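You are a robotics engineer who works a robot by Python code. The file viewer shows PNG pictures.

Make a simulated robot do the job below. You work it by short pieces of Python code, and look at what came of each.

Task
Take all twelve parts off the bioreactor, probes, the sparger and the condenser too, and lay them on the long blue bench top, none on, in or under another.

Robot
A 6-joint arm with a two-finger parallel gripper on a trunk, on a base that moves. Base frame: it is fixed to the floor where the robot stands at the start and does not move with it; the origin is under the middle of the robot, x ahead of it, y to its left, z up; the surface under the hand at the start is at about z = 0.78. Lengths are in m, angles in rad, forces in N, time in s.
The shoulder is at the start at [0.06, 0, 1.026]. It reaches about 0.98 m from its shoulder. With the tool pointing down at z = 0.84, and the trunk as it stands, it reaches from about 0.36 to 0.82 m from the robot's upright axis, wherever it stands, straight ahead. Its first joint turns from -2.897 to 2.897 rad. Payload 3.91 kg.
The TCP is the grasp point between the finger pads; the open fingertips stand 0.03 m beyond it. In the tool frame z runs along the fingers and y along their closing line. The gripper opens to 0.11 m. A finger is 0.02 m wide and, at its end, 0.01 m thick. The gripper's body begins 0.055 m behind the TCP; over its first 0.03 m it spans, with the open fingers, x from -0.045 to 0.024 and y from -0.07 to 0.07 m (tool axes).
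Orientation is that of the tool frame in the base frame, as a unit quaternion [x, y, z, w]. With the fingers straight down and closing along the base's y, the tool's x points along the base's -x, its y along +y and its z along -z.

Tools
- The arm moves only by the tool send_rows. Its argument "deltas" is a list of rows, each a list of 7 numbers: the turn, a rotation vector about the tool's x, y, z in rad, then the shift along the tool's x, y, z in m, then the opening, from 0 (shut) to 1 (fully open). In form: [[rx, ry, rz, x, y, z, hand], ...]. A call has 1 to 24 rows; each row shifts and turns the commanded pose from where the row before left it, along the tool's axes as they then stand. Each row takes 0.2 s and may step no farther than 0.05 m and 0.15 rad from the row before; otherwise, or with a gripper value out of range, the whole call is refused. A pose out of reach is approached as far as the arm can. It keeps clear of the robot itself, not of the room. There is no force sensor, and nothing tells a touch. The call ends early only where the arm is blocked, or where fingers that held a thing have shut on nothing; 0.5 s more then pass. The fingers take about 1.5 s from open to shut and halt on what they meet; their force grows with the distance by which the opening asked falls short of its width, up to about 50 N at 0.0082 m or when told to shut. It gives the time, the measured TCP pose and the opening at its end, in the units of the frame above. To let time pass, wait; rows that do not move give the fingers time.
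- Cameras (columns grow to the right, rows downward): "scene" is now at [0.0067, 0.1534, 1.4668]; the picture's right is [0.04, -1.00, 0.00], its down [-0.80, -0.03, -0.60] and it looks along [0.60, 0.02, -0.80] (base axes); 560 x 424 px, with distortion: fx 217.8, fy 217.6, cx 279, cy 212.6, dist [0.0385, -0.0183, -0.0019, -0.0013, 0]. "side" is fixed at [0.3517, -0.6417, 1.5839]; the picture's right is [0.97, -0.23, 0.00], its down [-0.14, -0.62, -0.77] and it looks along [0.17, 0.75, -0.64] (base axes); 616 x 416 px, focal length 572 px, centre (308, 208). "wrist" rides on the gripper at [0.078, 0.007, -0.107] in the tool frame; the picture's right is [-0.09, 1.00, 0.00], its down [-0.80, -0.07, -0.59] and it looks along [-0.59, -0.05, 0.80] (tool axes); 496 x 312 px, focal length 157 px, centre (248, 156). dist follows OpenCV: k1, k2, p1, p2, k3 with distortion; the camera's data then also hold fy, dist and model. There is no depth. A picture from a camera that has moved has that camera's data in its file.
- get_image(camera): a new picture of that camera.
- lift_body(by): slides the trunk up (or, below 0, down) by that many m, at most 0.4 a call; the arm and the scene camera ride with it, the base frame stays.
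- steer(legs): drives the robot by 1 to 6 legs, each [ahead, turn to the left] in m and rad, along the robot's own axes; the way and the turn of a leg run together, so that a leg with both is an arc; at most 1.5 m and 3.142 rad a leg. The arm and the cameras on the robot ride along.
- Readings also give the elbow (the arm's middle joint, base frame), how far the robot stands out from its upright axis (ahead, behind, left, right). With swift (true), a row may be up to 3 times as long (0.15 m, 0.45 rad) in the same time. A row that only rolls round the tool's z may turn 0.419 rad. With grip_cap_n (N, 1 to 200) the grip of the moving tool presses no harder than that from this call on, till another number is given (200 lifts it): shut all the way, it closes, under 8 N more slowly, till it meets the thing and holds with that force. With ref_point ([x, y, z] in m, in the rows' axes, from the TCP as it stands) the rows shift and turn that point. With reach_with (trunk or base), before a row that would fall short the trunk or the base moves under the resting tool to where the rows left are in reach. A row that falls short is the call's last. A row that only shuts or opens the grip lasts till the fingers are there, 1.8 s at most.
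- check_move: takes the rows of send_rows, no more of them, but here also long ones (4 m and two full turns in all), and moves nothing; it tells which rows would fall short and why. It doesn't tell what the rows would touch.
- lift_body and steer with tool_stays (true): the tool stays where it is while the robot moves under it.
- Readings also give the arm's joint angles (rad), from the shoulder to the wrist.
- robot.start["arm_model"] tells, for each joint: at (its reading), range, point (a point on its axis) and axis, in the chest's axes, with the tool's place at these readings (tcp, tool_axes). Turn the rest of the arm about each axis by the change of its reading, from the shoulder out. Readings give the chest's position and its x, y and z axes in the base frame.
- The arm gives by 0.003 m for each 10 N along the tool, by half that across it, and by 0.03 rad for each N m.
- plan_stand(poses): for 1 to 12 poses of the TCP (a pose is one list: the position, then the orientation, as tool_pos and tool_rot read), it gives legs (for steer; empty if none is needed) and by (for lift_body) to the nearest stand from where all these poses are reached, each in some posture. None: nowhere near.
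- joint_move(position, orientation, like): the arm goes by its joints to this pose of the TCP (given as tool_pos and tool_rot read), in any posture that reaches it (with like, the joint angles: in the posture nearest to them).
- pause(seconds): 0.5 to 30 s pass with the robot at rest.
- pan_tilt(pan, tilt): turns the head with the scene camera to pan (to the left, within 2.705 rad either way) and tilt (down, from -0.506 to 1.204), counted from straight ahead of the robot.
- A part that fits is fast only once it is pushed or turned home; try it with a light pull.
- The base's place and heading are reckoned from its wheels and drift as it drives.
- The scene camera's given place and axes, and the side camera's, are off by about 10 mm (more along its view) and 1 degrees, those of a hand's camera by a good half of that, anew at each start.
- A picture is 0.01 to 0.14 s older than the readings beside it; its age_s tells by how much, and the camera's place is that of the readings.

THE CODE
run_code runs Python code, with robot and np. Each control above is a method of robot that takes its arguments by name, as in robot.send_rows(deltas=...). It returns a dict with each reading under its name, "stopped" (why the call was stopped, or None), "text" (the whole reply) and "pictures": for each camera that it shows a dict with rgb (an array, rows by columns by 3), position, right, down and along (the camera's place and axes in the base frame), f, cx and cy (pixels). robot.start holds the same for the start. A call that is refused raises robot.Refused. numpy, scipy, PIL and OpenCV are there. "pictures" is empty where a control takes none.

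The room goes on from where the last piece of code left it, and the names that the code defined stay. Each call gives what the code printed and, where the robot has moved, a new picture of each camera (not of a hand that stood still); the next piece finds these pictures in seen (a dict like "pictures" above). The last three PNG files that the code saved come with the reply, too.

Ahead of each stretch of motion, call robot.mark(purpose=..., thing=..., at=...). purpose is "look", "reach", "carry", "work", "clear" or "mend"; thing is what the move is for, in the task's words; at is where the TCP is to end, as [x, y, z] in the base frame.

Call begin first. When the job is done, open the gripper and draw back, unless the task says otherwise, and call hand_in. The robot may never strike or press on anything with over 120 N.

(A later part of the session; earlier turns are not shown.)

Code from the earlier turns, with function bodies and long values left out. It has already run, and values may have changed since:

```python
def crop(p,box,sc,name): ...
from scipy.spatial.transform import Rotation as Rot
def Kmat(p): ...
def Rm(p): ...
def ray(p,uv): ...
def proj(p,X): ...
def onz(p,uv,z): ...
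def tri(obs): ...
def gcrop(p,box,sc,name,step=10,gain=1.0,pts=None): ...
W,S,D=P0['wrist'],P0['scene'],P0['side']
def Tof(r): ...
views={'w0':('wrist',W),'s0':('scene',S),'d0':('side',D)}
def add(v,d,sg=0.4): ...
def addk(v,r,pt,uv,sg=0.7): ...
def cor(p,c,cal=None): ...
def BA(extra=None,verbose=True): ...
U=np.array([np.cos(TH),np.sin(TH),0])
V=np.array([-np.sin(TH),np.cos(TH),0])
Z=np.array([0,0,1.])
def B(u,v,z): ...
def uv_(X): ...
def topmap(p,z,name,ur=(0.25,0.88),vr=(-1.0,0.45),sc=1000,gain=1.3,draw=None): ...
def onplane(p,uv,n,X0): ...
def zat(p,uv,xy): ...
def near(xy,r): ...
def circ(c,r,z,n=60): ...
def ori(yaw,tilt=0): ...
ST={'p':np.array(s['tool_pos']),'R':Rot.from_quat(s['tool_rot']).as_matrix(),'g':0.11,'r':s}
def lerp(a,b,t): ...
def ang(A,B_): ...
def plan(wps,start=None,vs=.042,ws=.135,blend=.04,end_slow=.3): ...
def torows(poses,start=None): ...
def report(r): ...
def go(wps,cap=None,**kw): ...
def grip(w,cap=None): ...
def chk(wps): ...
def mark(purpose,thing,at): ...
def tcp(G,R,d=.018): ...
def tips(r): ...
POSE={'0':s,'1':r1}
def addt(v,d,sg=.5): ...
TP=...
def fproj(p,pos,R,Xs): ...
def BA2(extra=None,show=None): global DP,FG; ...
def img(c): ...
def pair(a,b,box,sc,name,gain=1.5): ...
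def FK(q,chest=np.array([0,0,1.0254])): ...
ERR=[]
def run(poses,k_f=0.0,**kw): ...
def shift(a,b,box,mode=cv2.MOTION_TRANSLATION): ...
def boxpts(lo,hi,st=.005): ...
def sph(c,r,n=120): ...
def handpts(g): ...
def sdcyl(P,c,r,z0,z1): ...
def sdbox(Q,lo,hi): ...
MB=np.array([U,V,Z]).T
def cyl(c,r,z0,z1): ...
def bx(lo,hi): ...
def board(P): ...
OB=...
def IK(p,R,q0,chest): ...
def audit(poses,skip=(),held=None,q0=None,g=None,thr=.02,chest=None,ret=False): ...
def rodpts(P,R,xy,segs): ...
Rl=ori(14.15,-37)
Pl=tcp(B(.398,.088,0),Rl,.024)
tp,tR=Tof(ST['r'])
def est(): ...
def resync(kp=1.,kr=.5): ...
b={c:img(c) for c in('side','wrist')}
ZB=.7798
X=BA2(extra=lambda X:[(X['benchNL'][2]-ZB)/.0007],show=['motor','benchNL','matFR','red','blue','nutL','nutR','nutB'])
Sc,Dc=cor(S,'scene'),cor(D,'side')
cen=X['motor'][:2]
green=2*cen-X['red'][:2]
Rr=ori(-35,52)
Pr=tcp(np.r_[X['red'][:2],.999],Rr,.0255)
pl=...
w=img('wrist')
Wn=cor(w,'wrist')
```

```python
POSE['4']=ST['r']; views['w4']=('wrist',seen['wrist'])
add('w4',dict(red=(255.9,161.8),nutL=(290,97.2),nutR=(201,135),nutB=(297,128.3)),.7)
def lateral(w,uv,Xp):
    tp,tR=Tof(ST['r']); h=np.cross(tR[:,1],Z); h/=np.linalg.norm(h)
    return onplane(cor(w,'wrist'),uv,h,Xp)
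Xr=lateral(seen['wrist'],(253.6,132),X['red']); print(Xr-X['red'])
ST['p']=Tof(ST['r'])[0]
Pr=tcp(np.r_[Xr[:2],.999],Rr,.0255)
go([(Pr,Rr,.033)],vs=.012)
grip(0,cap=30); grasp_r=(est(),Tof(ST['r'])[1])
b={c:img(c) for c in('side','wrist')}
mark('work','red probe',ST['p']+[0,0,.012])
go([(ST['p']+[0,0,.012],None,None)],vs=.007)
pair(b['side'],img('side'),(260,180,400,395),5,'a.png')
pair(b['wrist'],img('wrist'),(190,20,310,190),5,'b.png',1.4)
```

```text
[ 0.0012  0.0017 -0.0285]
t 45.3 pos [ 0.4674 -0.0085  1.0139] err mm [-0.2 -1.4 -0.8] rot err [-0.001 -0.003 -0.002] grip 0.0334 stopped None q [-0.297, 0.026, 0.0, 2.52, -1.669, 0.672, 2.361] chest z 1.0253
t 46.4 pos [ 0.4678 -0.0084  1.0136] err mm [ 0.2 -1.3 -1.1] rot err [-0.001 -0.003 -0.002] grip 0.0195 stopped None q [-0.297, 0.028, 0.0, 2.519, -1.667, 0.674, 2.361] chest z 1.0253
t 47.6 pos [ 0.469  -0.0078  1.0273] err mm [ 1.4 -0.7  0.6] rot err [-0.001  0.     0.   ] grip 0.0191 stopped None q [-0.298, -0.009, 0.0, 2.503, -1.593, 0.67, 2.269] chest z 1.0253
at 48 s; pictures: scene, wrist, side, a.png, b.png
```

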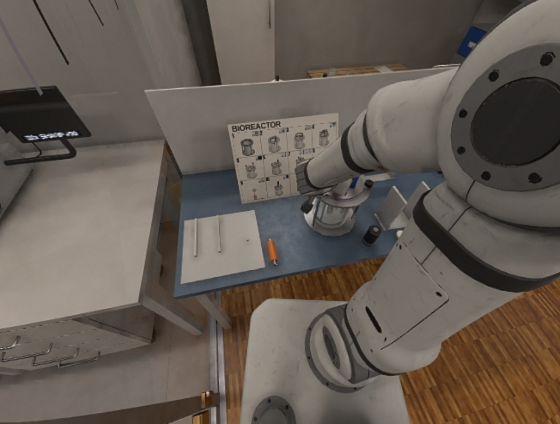

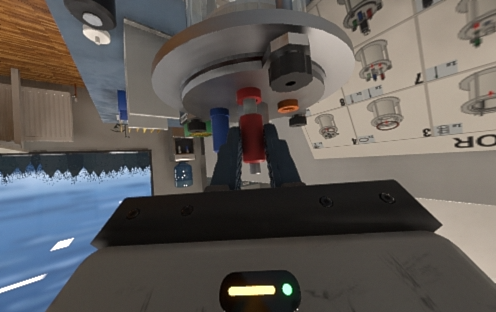

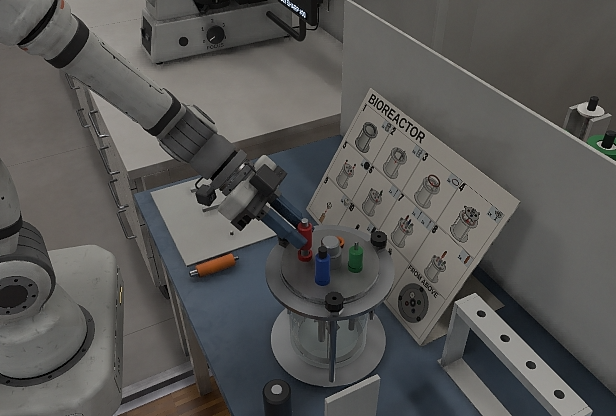

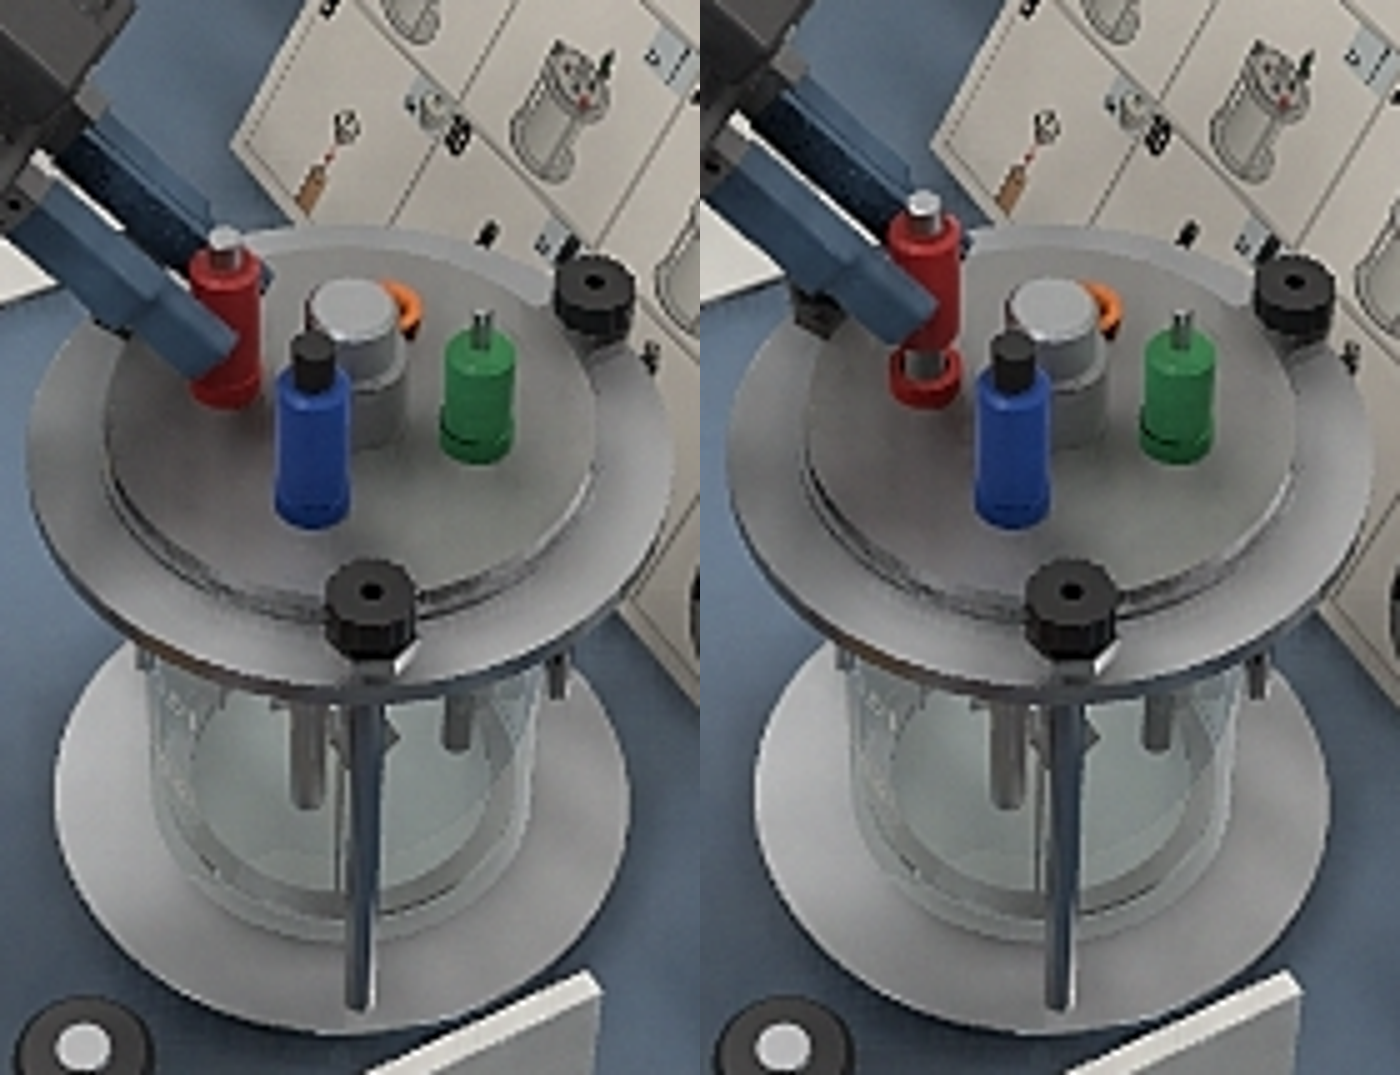

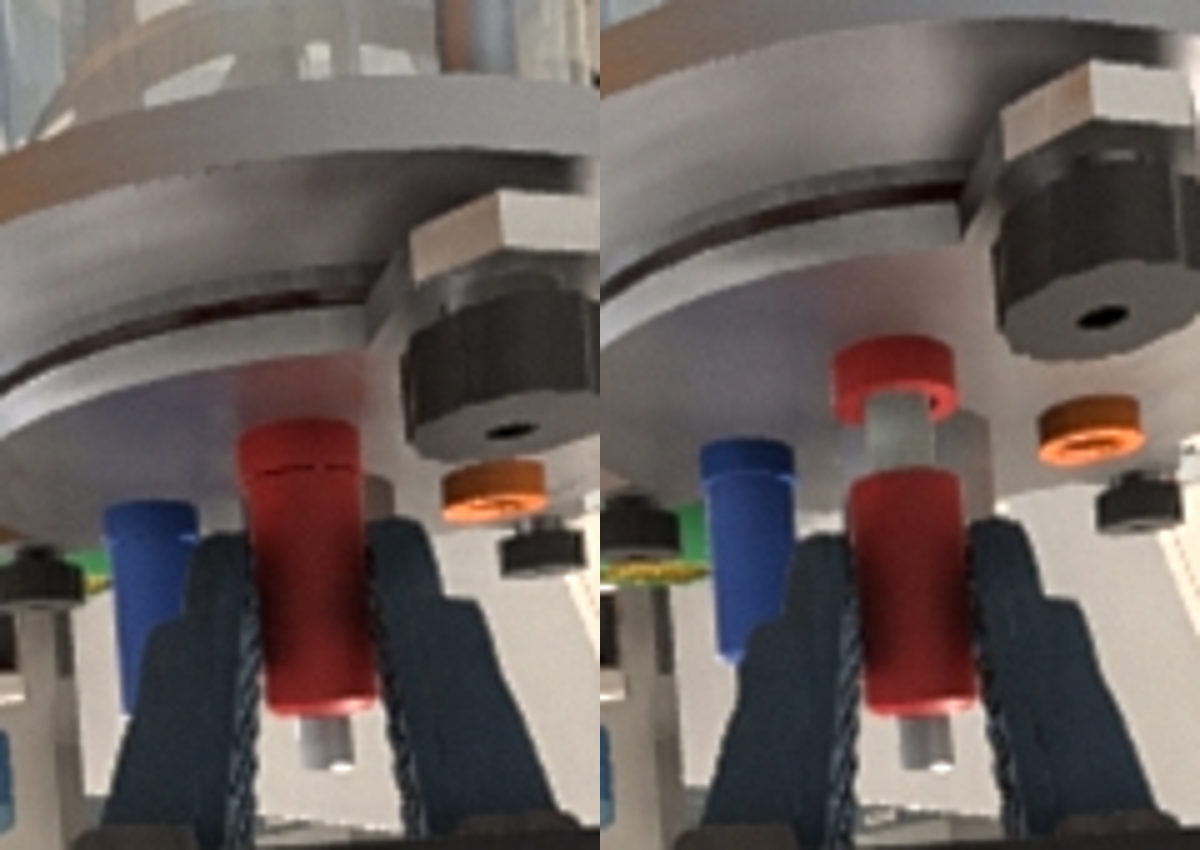

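```python
mark('work','red probe',ST['p']+[0,0,.17])
go([(ST['p']+[0,0,.17],None,None)],vs=.018)
d=img('side'); print(shift(D,d,(270,335,385,385)))
gcrop(d,(250,90,370,290),6,'a.png',gain=1.6)
gcrop(img('wrist'),(190,0,310,190),6,'b.png',gain=1.3)
```

```text
t 50.3 pos [ 0.4642 -0.0063  1.1972] err mm [-3.4  0.8  0.5] rot err [ 0.002 -0.005  0.002] grip 0.0191 stopped None q [-0.304, -0.278, 0.0, 2.217, -1.0, 0.834, 1.482] chest z 1.0253
(array([ 0.01, -0.04]), 0.985)
at 50 s; pictures: scene, wrist, side, a.png, b.png
```

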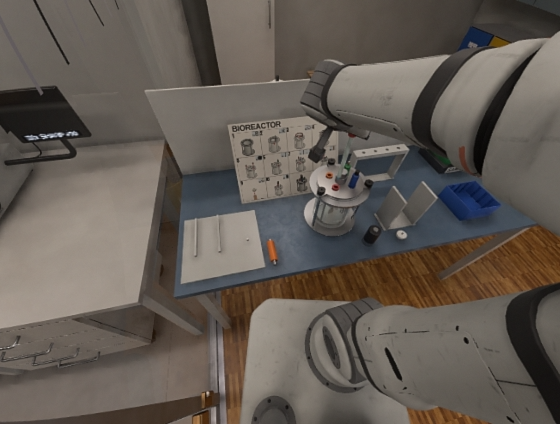

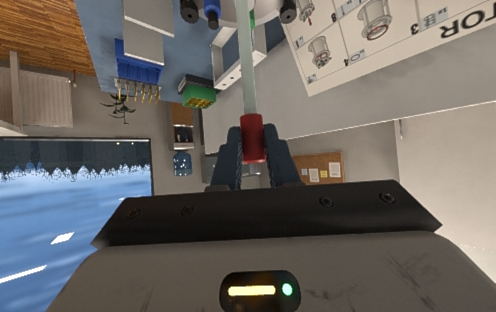

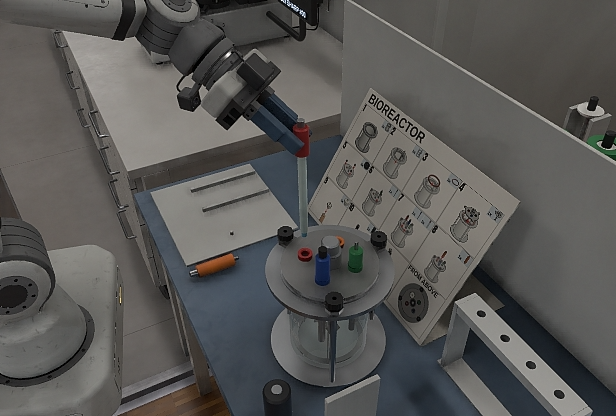

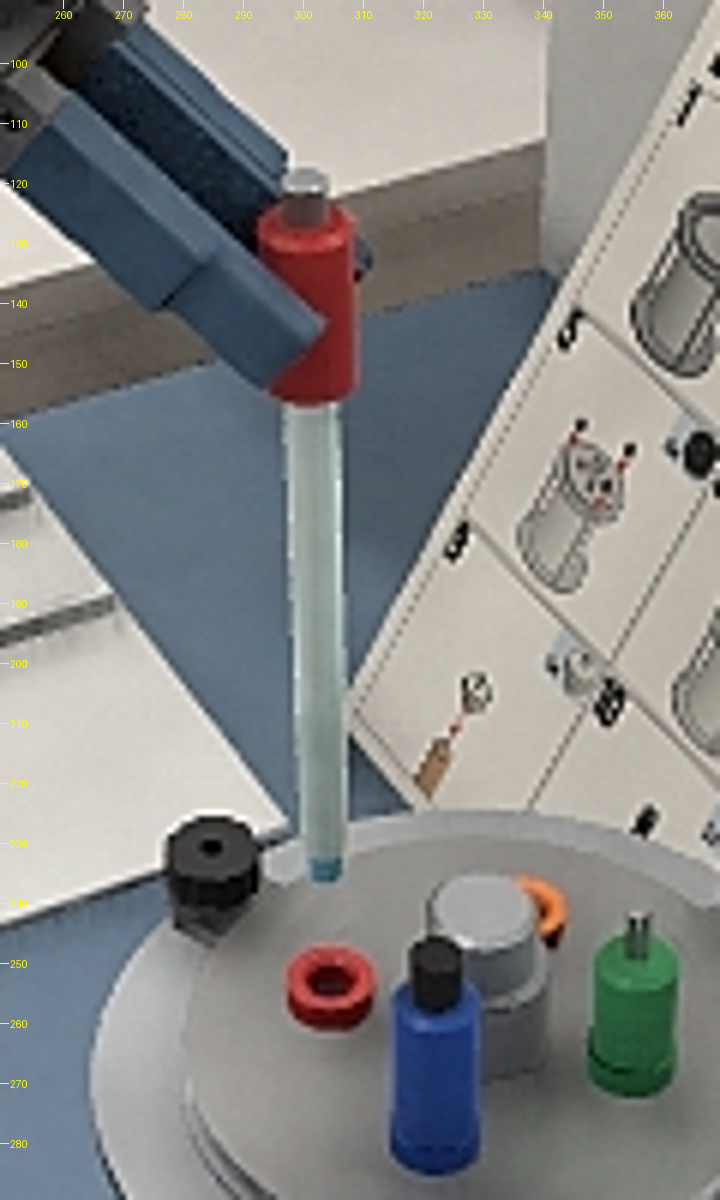

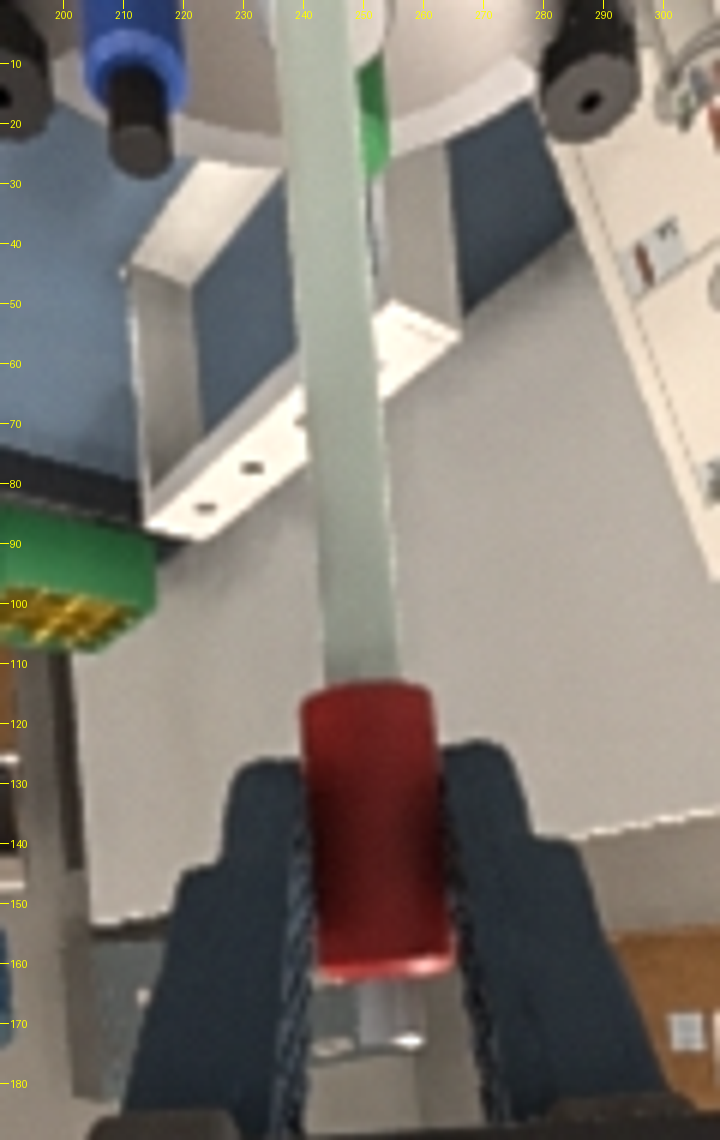

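```python
print('tip',zat(Dc,(303.7,235.5),Xr),'top',zat(Dc,(300.5,120),Xr))
del OB['red']; OB['ports']=cyl(cen,.052,.96,.976)
heldr=rodpts(*grasp_r,Xr,[(.010,.976,1.018),(.005,1.018,1.029),(.006,.832,.976),(.004,.826,.832)])
resync()
Rl=ori(14.15+15,-36.8); Pl=tcp(B(.503,.076,0),Rl,.0255); Pl[2]=ZB+.0305
pl=plan([(ST['p']+.04*V+[0,0,.005],ori(-25,45),None,.02),(B(.49,.06,1.08),ori(15,0),None,.07),(Pl-.01*U+[0,0,.07],Rl,None,.035),(Pl+[0,0,.008],None,None)],ws=.11)
audit(pl,held=heldr,g=.02)
mark('carry','red probe',Pl)
run(pl); print(est()-ST['p'])
d=img('side'); gcrop(d,(170,200,310,310),7,'a.png',gain=1.6,pts=proj(Dc,est()+((np.array([np.r_[Xr[:2],z] for z in(.827,.976,1.029)])-grasp_r[0])@grasp_r[1])@Tof(ST['r'])[1].T))
```

```text
tip (np.float64(1.0104738802706243), np.float64(0.001374531014045244), np.float64(0.0015140147940987754)) top (np.float64(1.2110247077853682), np.float64(0.0025799850139257593), np.float64(0.0013050977309071884))
21 rows; clear: [(('fing', 'bench'), (8.0), 20), (('held', 'bench'), (8.7), 20), (('held', 'condL'), (9.7), 20)]
  ik err 0.0000 qmin [-0.46 -0.3   0.    1.59 -1.    0.81 -0.03] qmax [-0.3   0.88  0.    2.22  0.    1.35  1.48] maxstep [0.01 0.11 0.   0.06 0.12 0.05 0.15]
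t 54.8 pos [0.4874 0.2045 0.8163] err mm [ 4.9  0.4 -2. ] rot err [-0.    -0.003  0.001] grip 0.0191 stopped None q [-0.463, 0.89, 0.0, 1.578, -0.031, 1.309, -0.031] chest z 1.0253
[ 0.0045  0.0012 -0.0015]
at 55 s; pictures: scene, wrist, side, a.png
```

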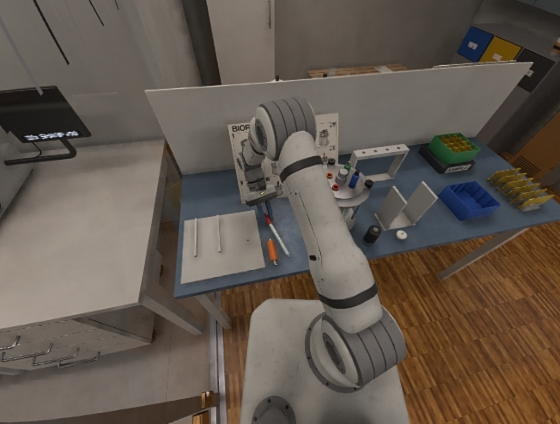

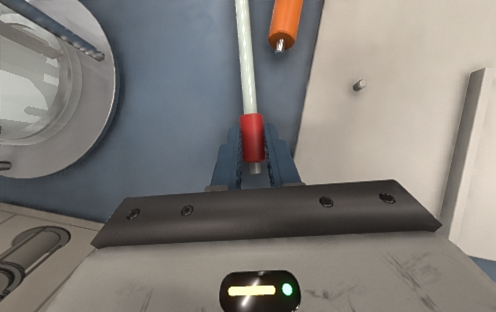

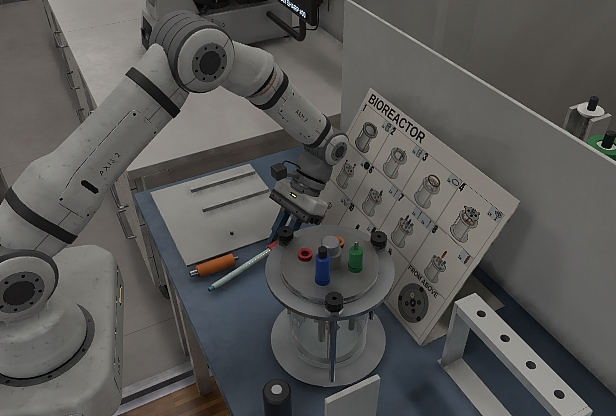

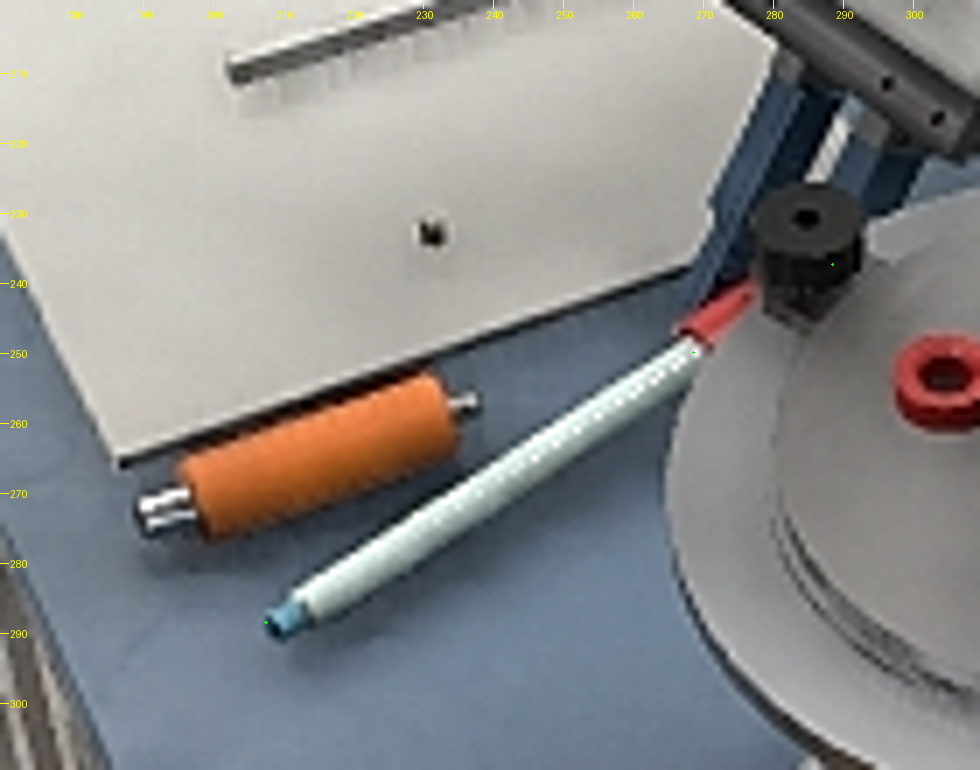

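```python
def setdown(z,thing,gs,dxy=np.zeros(3)):
    dz=z-est()[2]
    go([(ST['p']+dxy+[0,0,dz],None,None)],vs=.006); print('z',est()[2],'aim',z)
    b=img('wrist')
    mark('clear',thing,ST['p']+[0,0,.06])
    run([(ST['p'],ST['R'],g) for g in gs])
    pair(b,img('wrist'),(190,0,310,190),5,'b.png',1.3)
setdown(ZB+.0298,'red probe',(.019,.024,.030))
```

```text
t 55.7 pos [0.4856 0.2034 0.8119] err mm [ 3.1 -0.7  0.8] rot err [-0.001 -0.001  0.001] grip 0.0191 stopped None q [-0.461, 0.902, 0.0, 1.576, -0.031, 1.306, -0.031] chest z 1.0254
z 0.8117995766432431 aim 0.8096000000000001
t 57.3 pos [0.4863 0.204  0.8105] err mm [ 3.8 -0.1 -0.6] rot err [ 0.006 -0.002  0.001] grip 0.0302 stopped None q [-0.459, 0.904, 0.0, 1.578, -0.03, 1.3, -0.035] chest z 1.0253
at 57 s; pictures: scene, wrist, side, b.png
```

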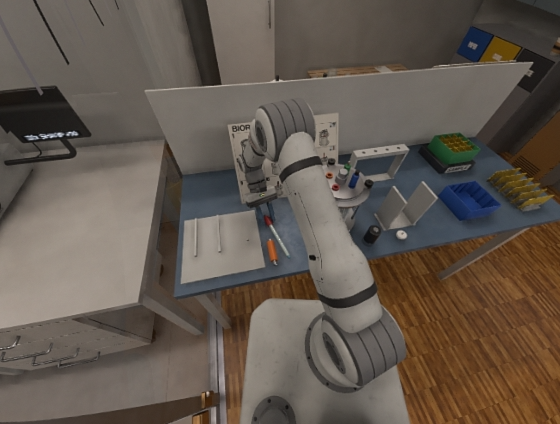

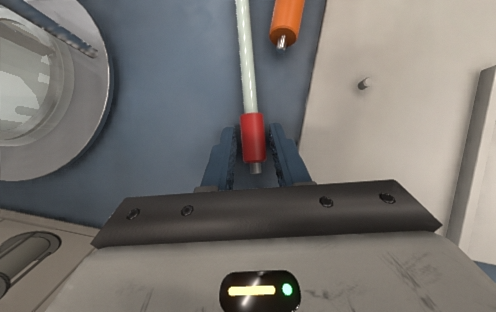

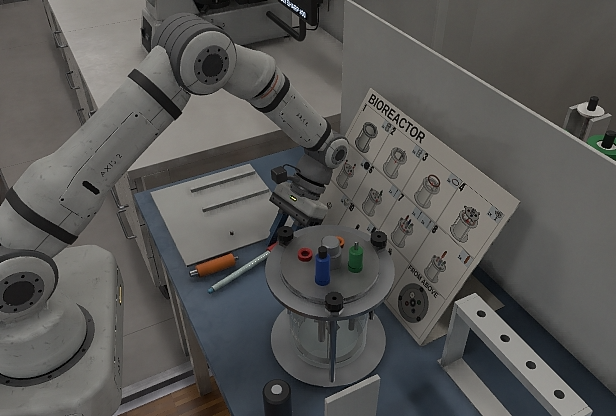

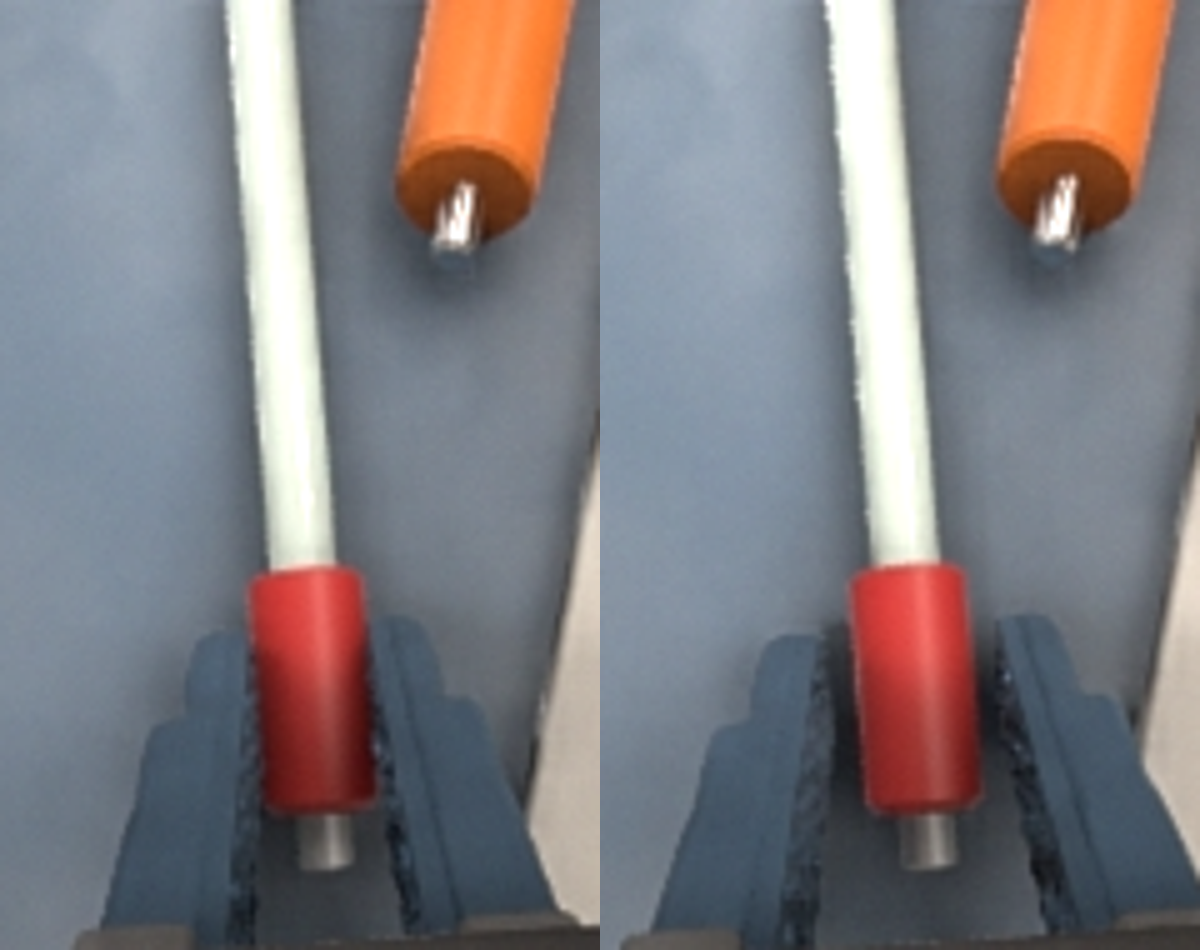

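```python
def caps(a,b,r):
    a=np.array(a);b=np.array(b)
    def f(P):
        t=np.clip((P-a)@(b-a)/((b-a)@(b-a)),0,1); return np.linalg.norm(P-a-t[:,None]*(b-a),axis=1)-r
    return f
def laid(nm,gr,xy,top):
    A=est()+((np.array([np.r_[xy[:2],z] for z in(.827,.976,top-.01)])-gr[0])@gr[1])@Tof(ST['r'])[1].T
    OB[nm+'S']=caps(A[0],A[1],.006); OB[nm+'H']=caps(A[1],A[2],.01); print(nm,A@MB)
laid('red',grasp_r,Xr,1.029)
resync(1,.3)
Rb=ori(50,52); Pb=tcp(np.r_[X['blue'][:2],.999],Rb,.0255)
pl=plan([(ST['p']-.005*U+[0,0,.05],None,.034,.02),(B(.43,.0,1.08),ori(40,10),.038,.07),(Pb-.025*Rb[:,2]+[0,0,.055],Rb,None,.025),(Pb-.012*Rb[:,2],None,None)])
q=audit(pl+[(Pb,Rb,.033)]); audit(plan([(Pb+[0,0,.18],None,None)],start=(Pb,Rb,.021)),skip=['blue'],q0=q)
mark('reach','blue probe',Pb)
run(pl); print(est()-ST['p'])
w=img('wrist'); Wn=cor(w,'wrist')
gcrop(w,(170,20,340,200),6,'a.png',gain=1.3,pts=proj(Wn,np.vstack([circ(X['blue'],.0105,1.015,24),circ(X['blue'],.0105,.975,24),X['blue'],X['nutB'],X['nutL'],X['nutR'],np.r_[green,1.0205]])))
```

```text
red [[0.3416 0.0314 0.7867]
 [0.4854 0.0702 0.7901]
 [0.5269 0.0814 0.7911]]
18 rows; clear: [(('fing', 'blue'), (6.5), 17), (('fing', 'redH'), (6.9), 0), (('fing', 'ports'), (12.0), 17), (('fing', 'bench'), (15.6), 0), (('fing', 'nutR'), (16.9), 17), (('fing', 'boss'), (17.4), 17), (('fing', 'boss2'), (18.1), 17), (('fing', 'plate'), (19.0), 17), (('fing', 'redS'), (19.3), 0)]
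  ik err 0.0000 qmin [-0.46 -0.14  0.    1.58 -0.04  0.8  -2.32] qmax [ 0.63  0.9   0.    2.26  1.19  1.35 -0.03] maxstep [0.17 0.15 0.   0.12 0.21 0.12 0.33]
7 rows; clear: [(('fing', 'boss2'), (18.0), 0)]
  ik err 0.0000 qmin [ 0.59 -0.02  0.    1.98  0.97  1.01 -2.32] qmax [ 0.59  0.22  0.    2.25  1.19  1.25 -1.82] maxstep [0.   0.06 0.   0.06 0.05 0.05 0.11]
t 61.2 pos [ 0.4758 -0.0988  1.0223] err mm [-1.9 -1.7  0.2] rot err [ 0.001  0.002 -0.001] grip 0.0376 stopped None q [0.618, 0.202, 0.0, 2.248, 1.157, 1.03, -2.306] chest z 1.0253
[-0.0019 -0.0011  0.0004]
at 61 s; pictures: scene, wrist, side, a.png
```

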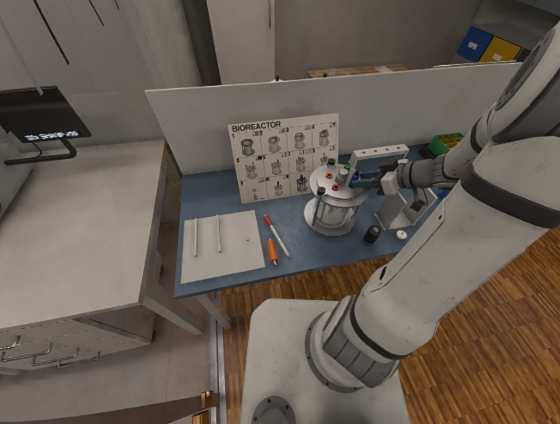

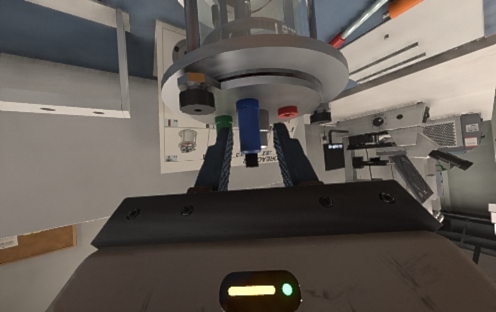

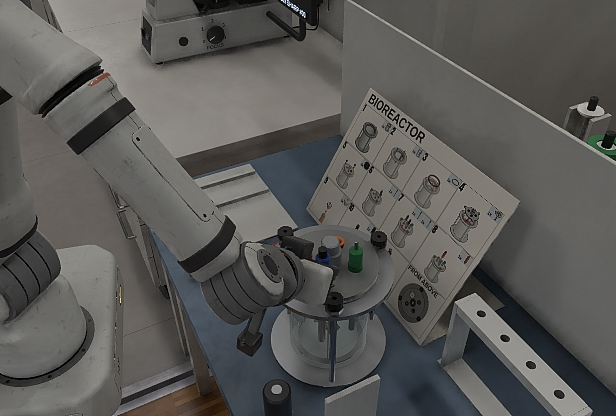

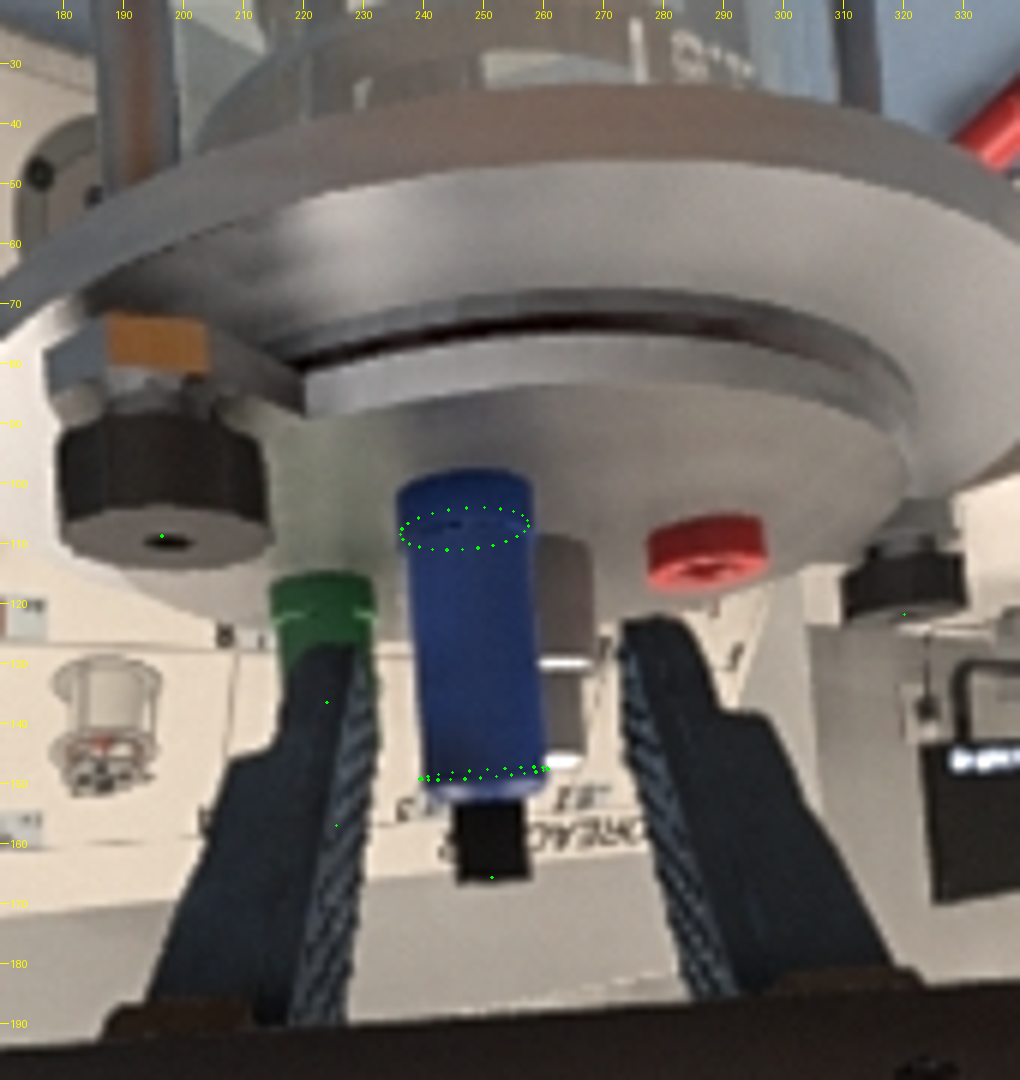

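```python
POSE['5']=ST['r']; views['w5']=('wrist',seen['wrist'])
add('w5',dict(blue=(251.7,166.2),nutR=(197.5,109.8),nutL=(320.5,121.8)),.7)
Xb=lateral(seen['wrist'],(248.8,130),X['blue']); print(Xb-X['blue'])
ST['p']=Tof(ST['r'])[0]
Pb=tcp(np.r_[Xb[:2],.999],Rb,.0255)
go([(Pb,Rb,.033)],vs=.012)
grip(0,cap=32); grasp_b=(est(),Tof(ST['r'])[1])
b={c:img(c) for c in('side','wrist')}
mark('work','blue probe',ST['p']+[0,0,.012])
go([(ST['p']+[0,0,.012],None,None)],vs=.007)
print(shift(b['side'],img('side'),(290,335,385,385)))
pair(b['wrist'],img('wrist'),(190,20,310,190),5,'b.png',1.4)
```

```text
[-0.0001  0.0001 -0.0351]
t 62.2 pos [ 0.4855 -0.0885  1.0158] err mm [1.9 1.3 1.1] rot err [-0.001  0.003 -0.001] grip 0.0328 stopped None q [0.585, 0.222, 0.0, 2.244, 1.187, 1.004, -2.311] chest z 1.0253
t 63.2 pos [ 0.4849 -0.0897  1.0167] err mm [1.3 0.1 2. ] rot err [-0.     0.001 -0.002] grip 0.0197 stopped None q [0.585, 0.222, 0.0, 2.243, 1.185, 1.005, -2.311] chest z 1.0253
t 64.4 pos [ 0.4861 -0.0888  1.0269] err mm [2.5 1.  0.2] rot err [-0.003  0.003  0.002] grip 0.0197 stopped None q [0.583, 0.199, 0.0, 2.236, 1.168, 1.011, -2.278] chest z 1.0253
(array([-0.06,  0.01]), 0.986)
at 64 s; pictures: scene, wrist, side, b.png
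```

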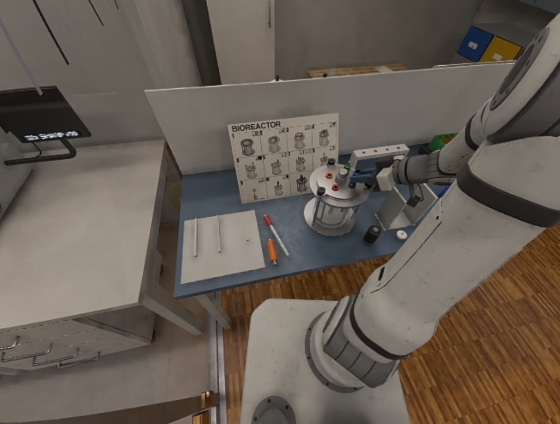

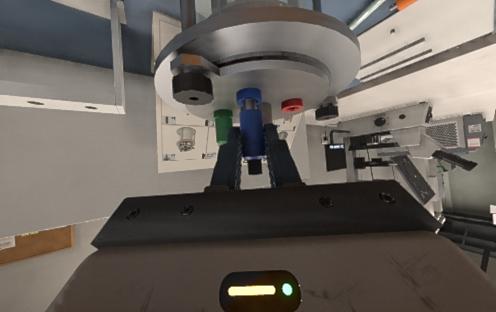

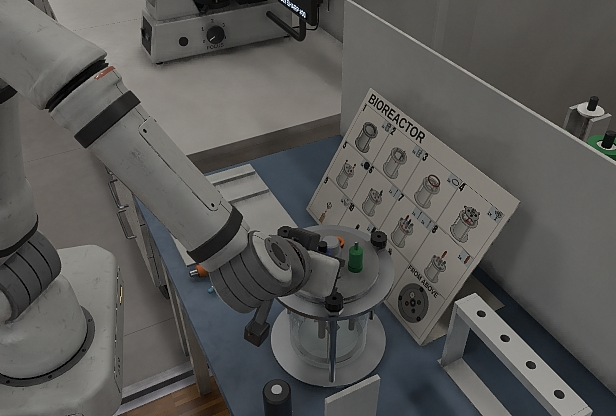

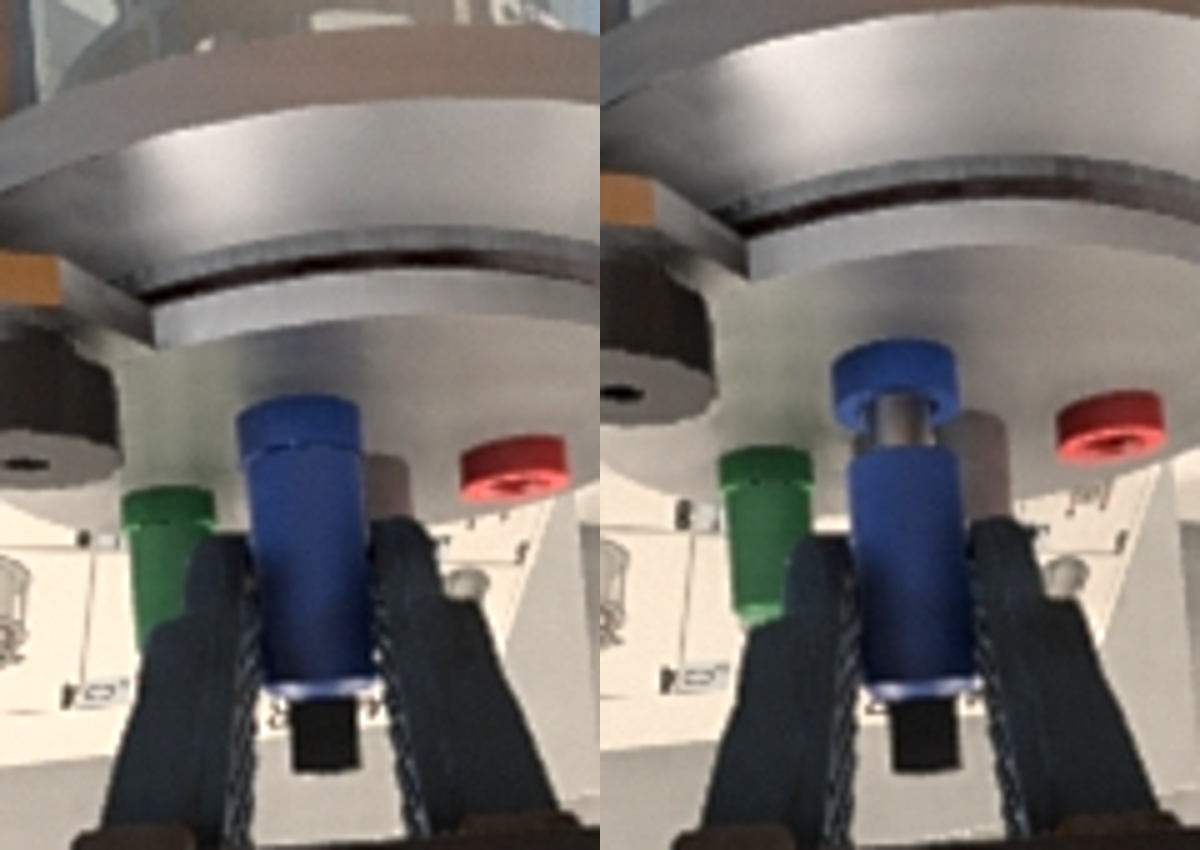

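```python
del OB['blue']
heldb=rodpts(*grasp_b,Xb,[(.010,.976,1.018),(.006,1.018,1.033),(.006,.826,.976)])
mark('work','blue probe',ST['p']+[0,0,.175])
go([(ST['p']+[0,0,.175],None,None)],vs=.02)
d=img('side'); sh=shift(D,d,(290,335,385,385)); print(sh)
gcrop(d,(260,90,380,300),5,'c.png',gain=1.6)
assert np.abs(sh[0]).max()<.5 and abs(ERR[-1][2])<.003
resync()
Rl=ori(14.15+15,-36.8); Pl=tcp(B(.503,.032,0),Rl,.0255); Pl[2]=ZB+.0305
pl=plan([(ST['p']+.03*V-.02*U+[0,0,.005],ori(45,42),None,.02),(B(.46,-.03,1.14),ori(35,5),None,.06),(B(.49,.032,.98),ori(29,-25),None,.06),(Pl-.005*U+[0,0,.055],Rl,None,.025),(Pl+[0,0,.008],None,None)],ws=.12)
audit(pl,held=heldb,g=.02)
```

```text
t 67.1 pos [ 0.4849 -0.0873  1.201 ] err mm [ 1.3  2.5 -0.7] rot err [ 0.001  0.002 -0.001] grip 0.0196 stopped None q [0.583, -0.028, 0.0, 1.969, 0.963, 1.258, -1.799] chest z 1.0253
(array([ 0.01, -0.05]), 0.976)
18 rows; clear: [(('fing', 'bench'), (8.0), 17), (('held', 'bench'), (9.2), 17), (('fing', 'redH'), (9.9), 17), (('fing', 'redS'), (16.1), 17)]
  ik err 0.0000 qmin [-0.39 -0.18  0.    1.62 -0.07  1.05 -1.8 ] qmax [ 0.58  0.87  0.    2.02  0.96  1.34 -0.08] maxstep [0.13 0.12 0.   0.06 0.15 0.06 0.21]
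at 67 s; pictures: scene, wrist, side, c.png
```

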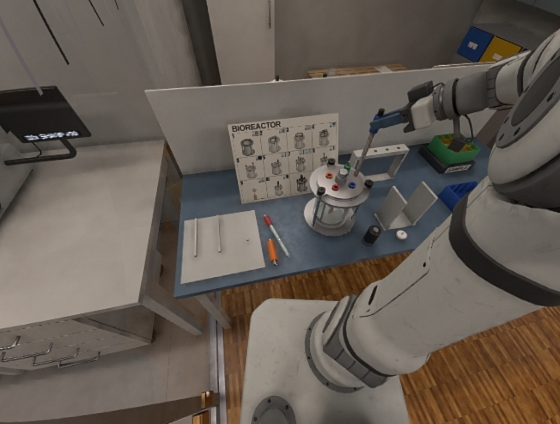

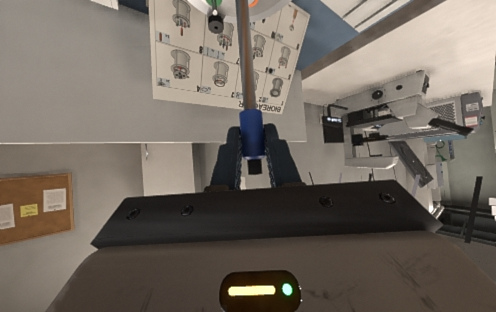

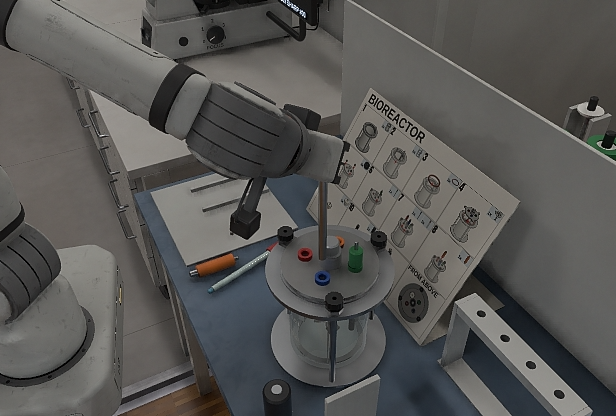

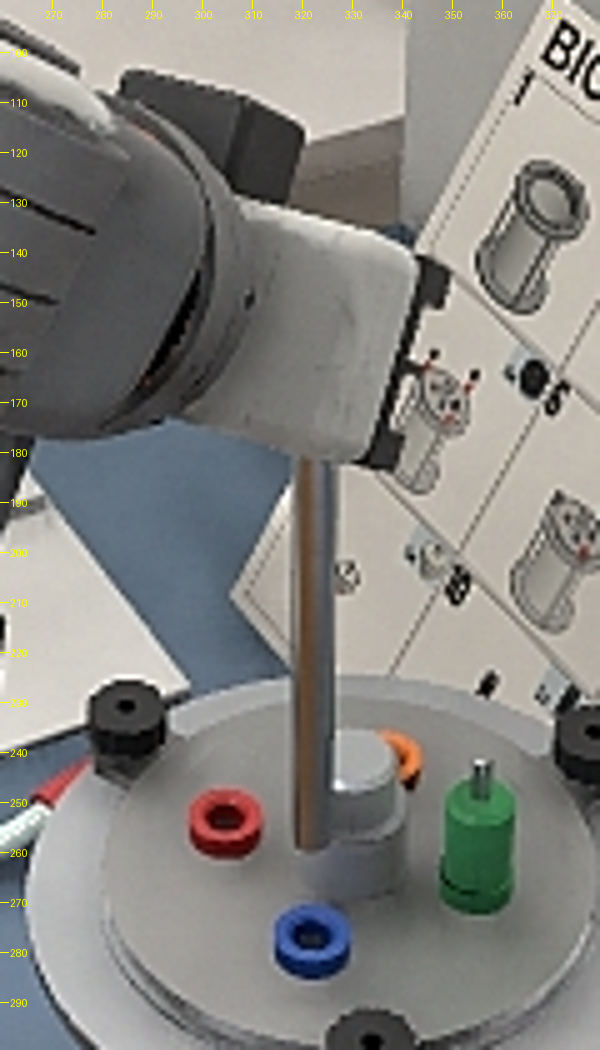

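```python
mark('carry','blue probe',Pl)
run(pl); print(est()-ST['p'])
assert np.abs(est()-ST['p']).max()<.006
setdown(ZB+.0303,'blue probe',(.0195,.024,.030))
laid('blue',grasp_b,Xb,1.033)
```

```text
t 71.1 pos [0.4932 0.1604 0.819 ] err mm [-0.1 -1.   0.7] rot err [-0.001 -0.001  0.001] grip 0.0196 stopped None q [-0.387, 0.869, 0.0, 1.621, -0.077, 1.288, -0.075] chest z 1.0253
[ 0.0007 -0.0008  0.0007]
t 72.2 pos [0.4931 0.1584 0.8098] err mm [-0.2 -3.   0.4] rot err [-0.002  0.001 -0.001] grip 0.0196 stopped None q [-0.384, 0.885, 0.0, 1.623, -0.079, 1.274, -0.075] chest z 1.0253
z 0.8097754215633626 aim 0.8101
t 73.4 pos [0.4926 0.1585 0.8098] err mm [-0.7 -2.9  0.4] rot err [-0.001 -0.001  0.001] grip 0.0293 stopped None q [-0.384, 0.883, 0.0, 1.627, -0.079, 1.271, -0.075] chest z 1.0253
blue [[ 0.3338 -0.0149  0.7869]
 [ 0.4776  0.0239  0.7902]
 [ 0.523   0.0361  0.7912]]
at 73 s; pictures: scene, wrist, side, b.png
```

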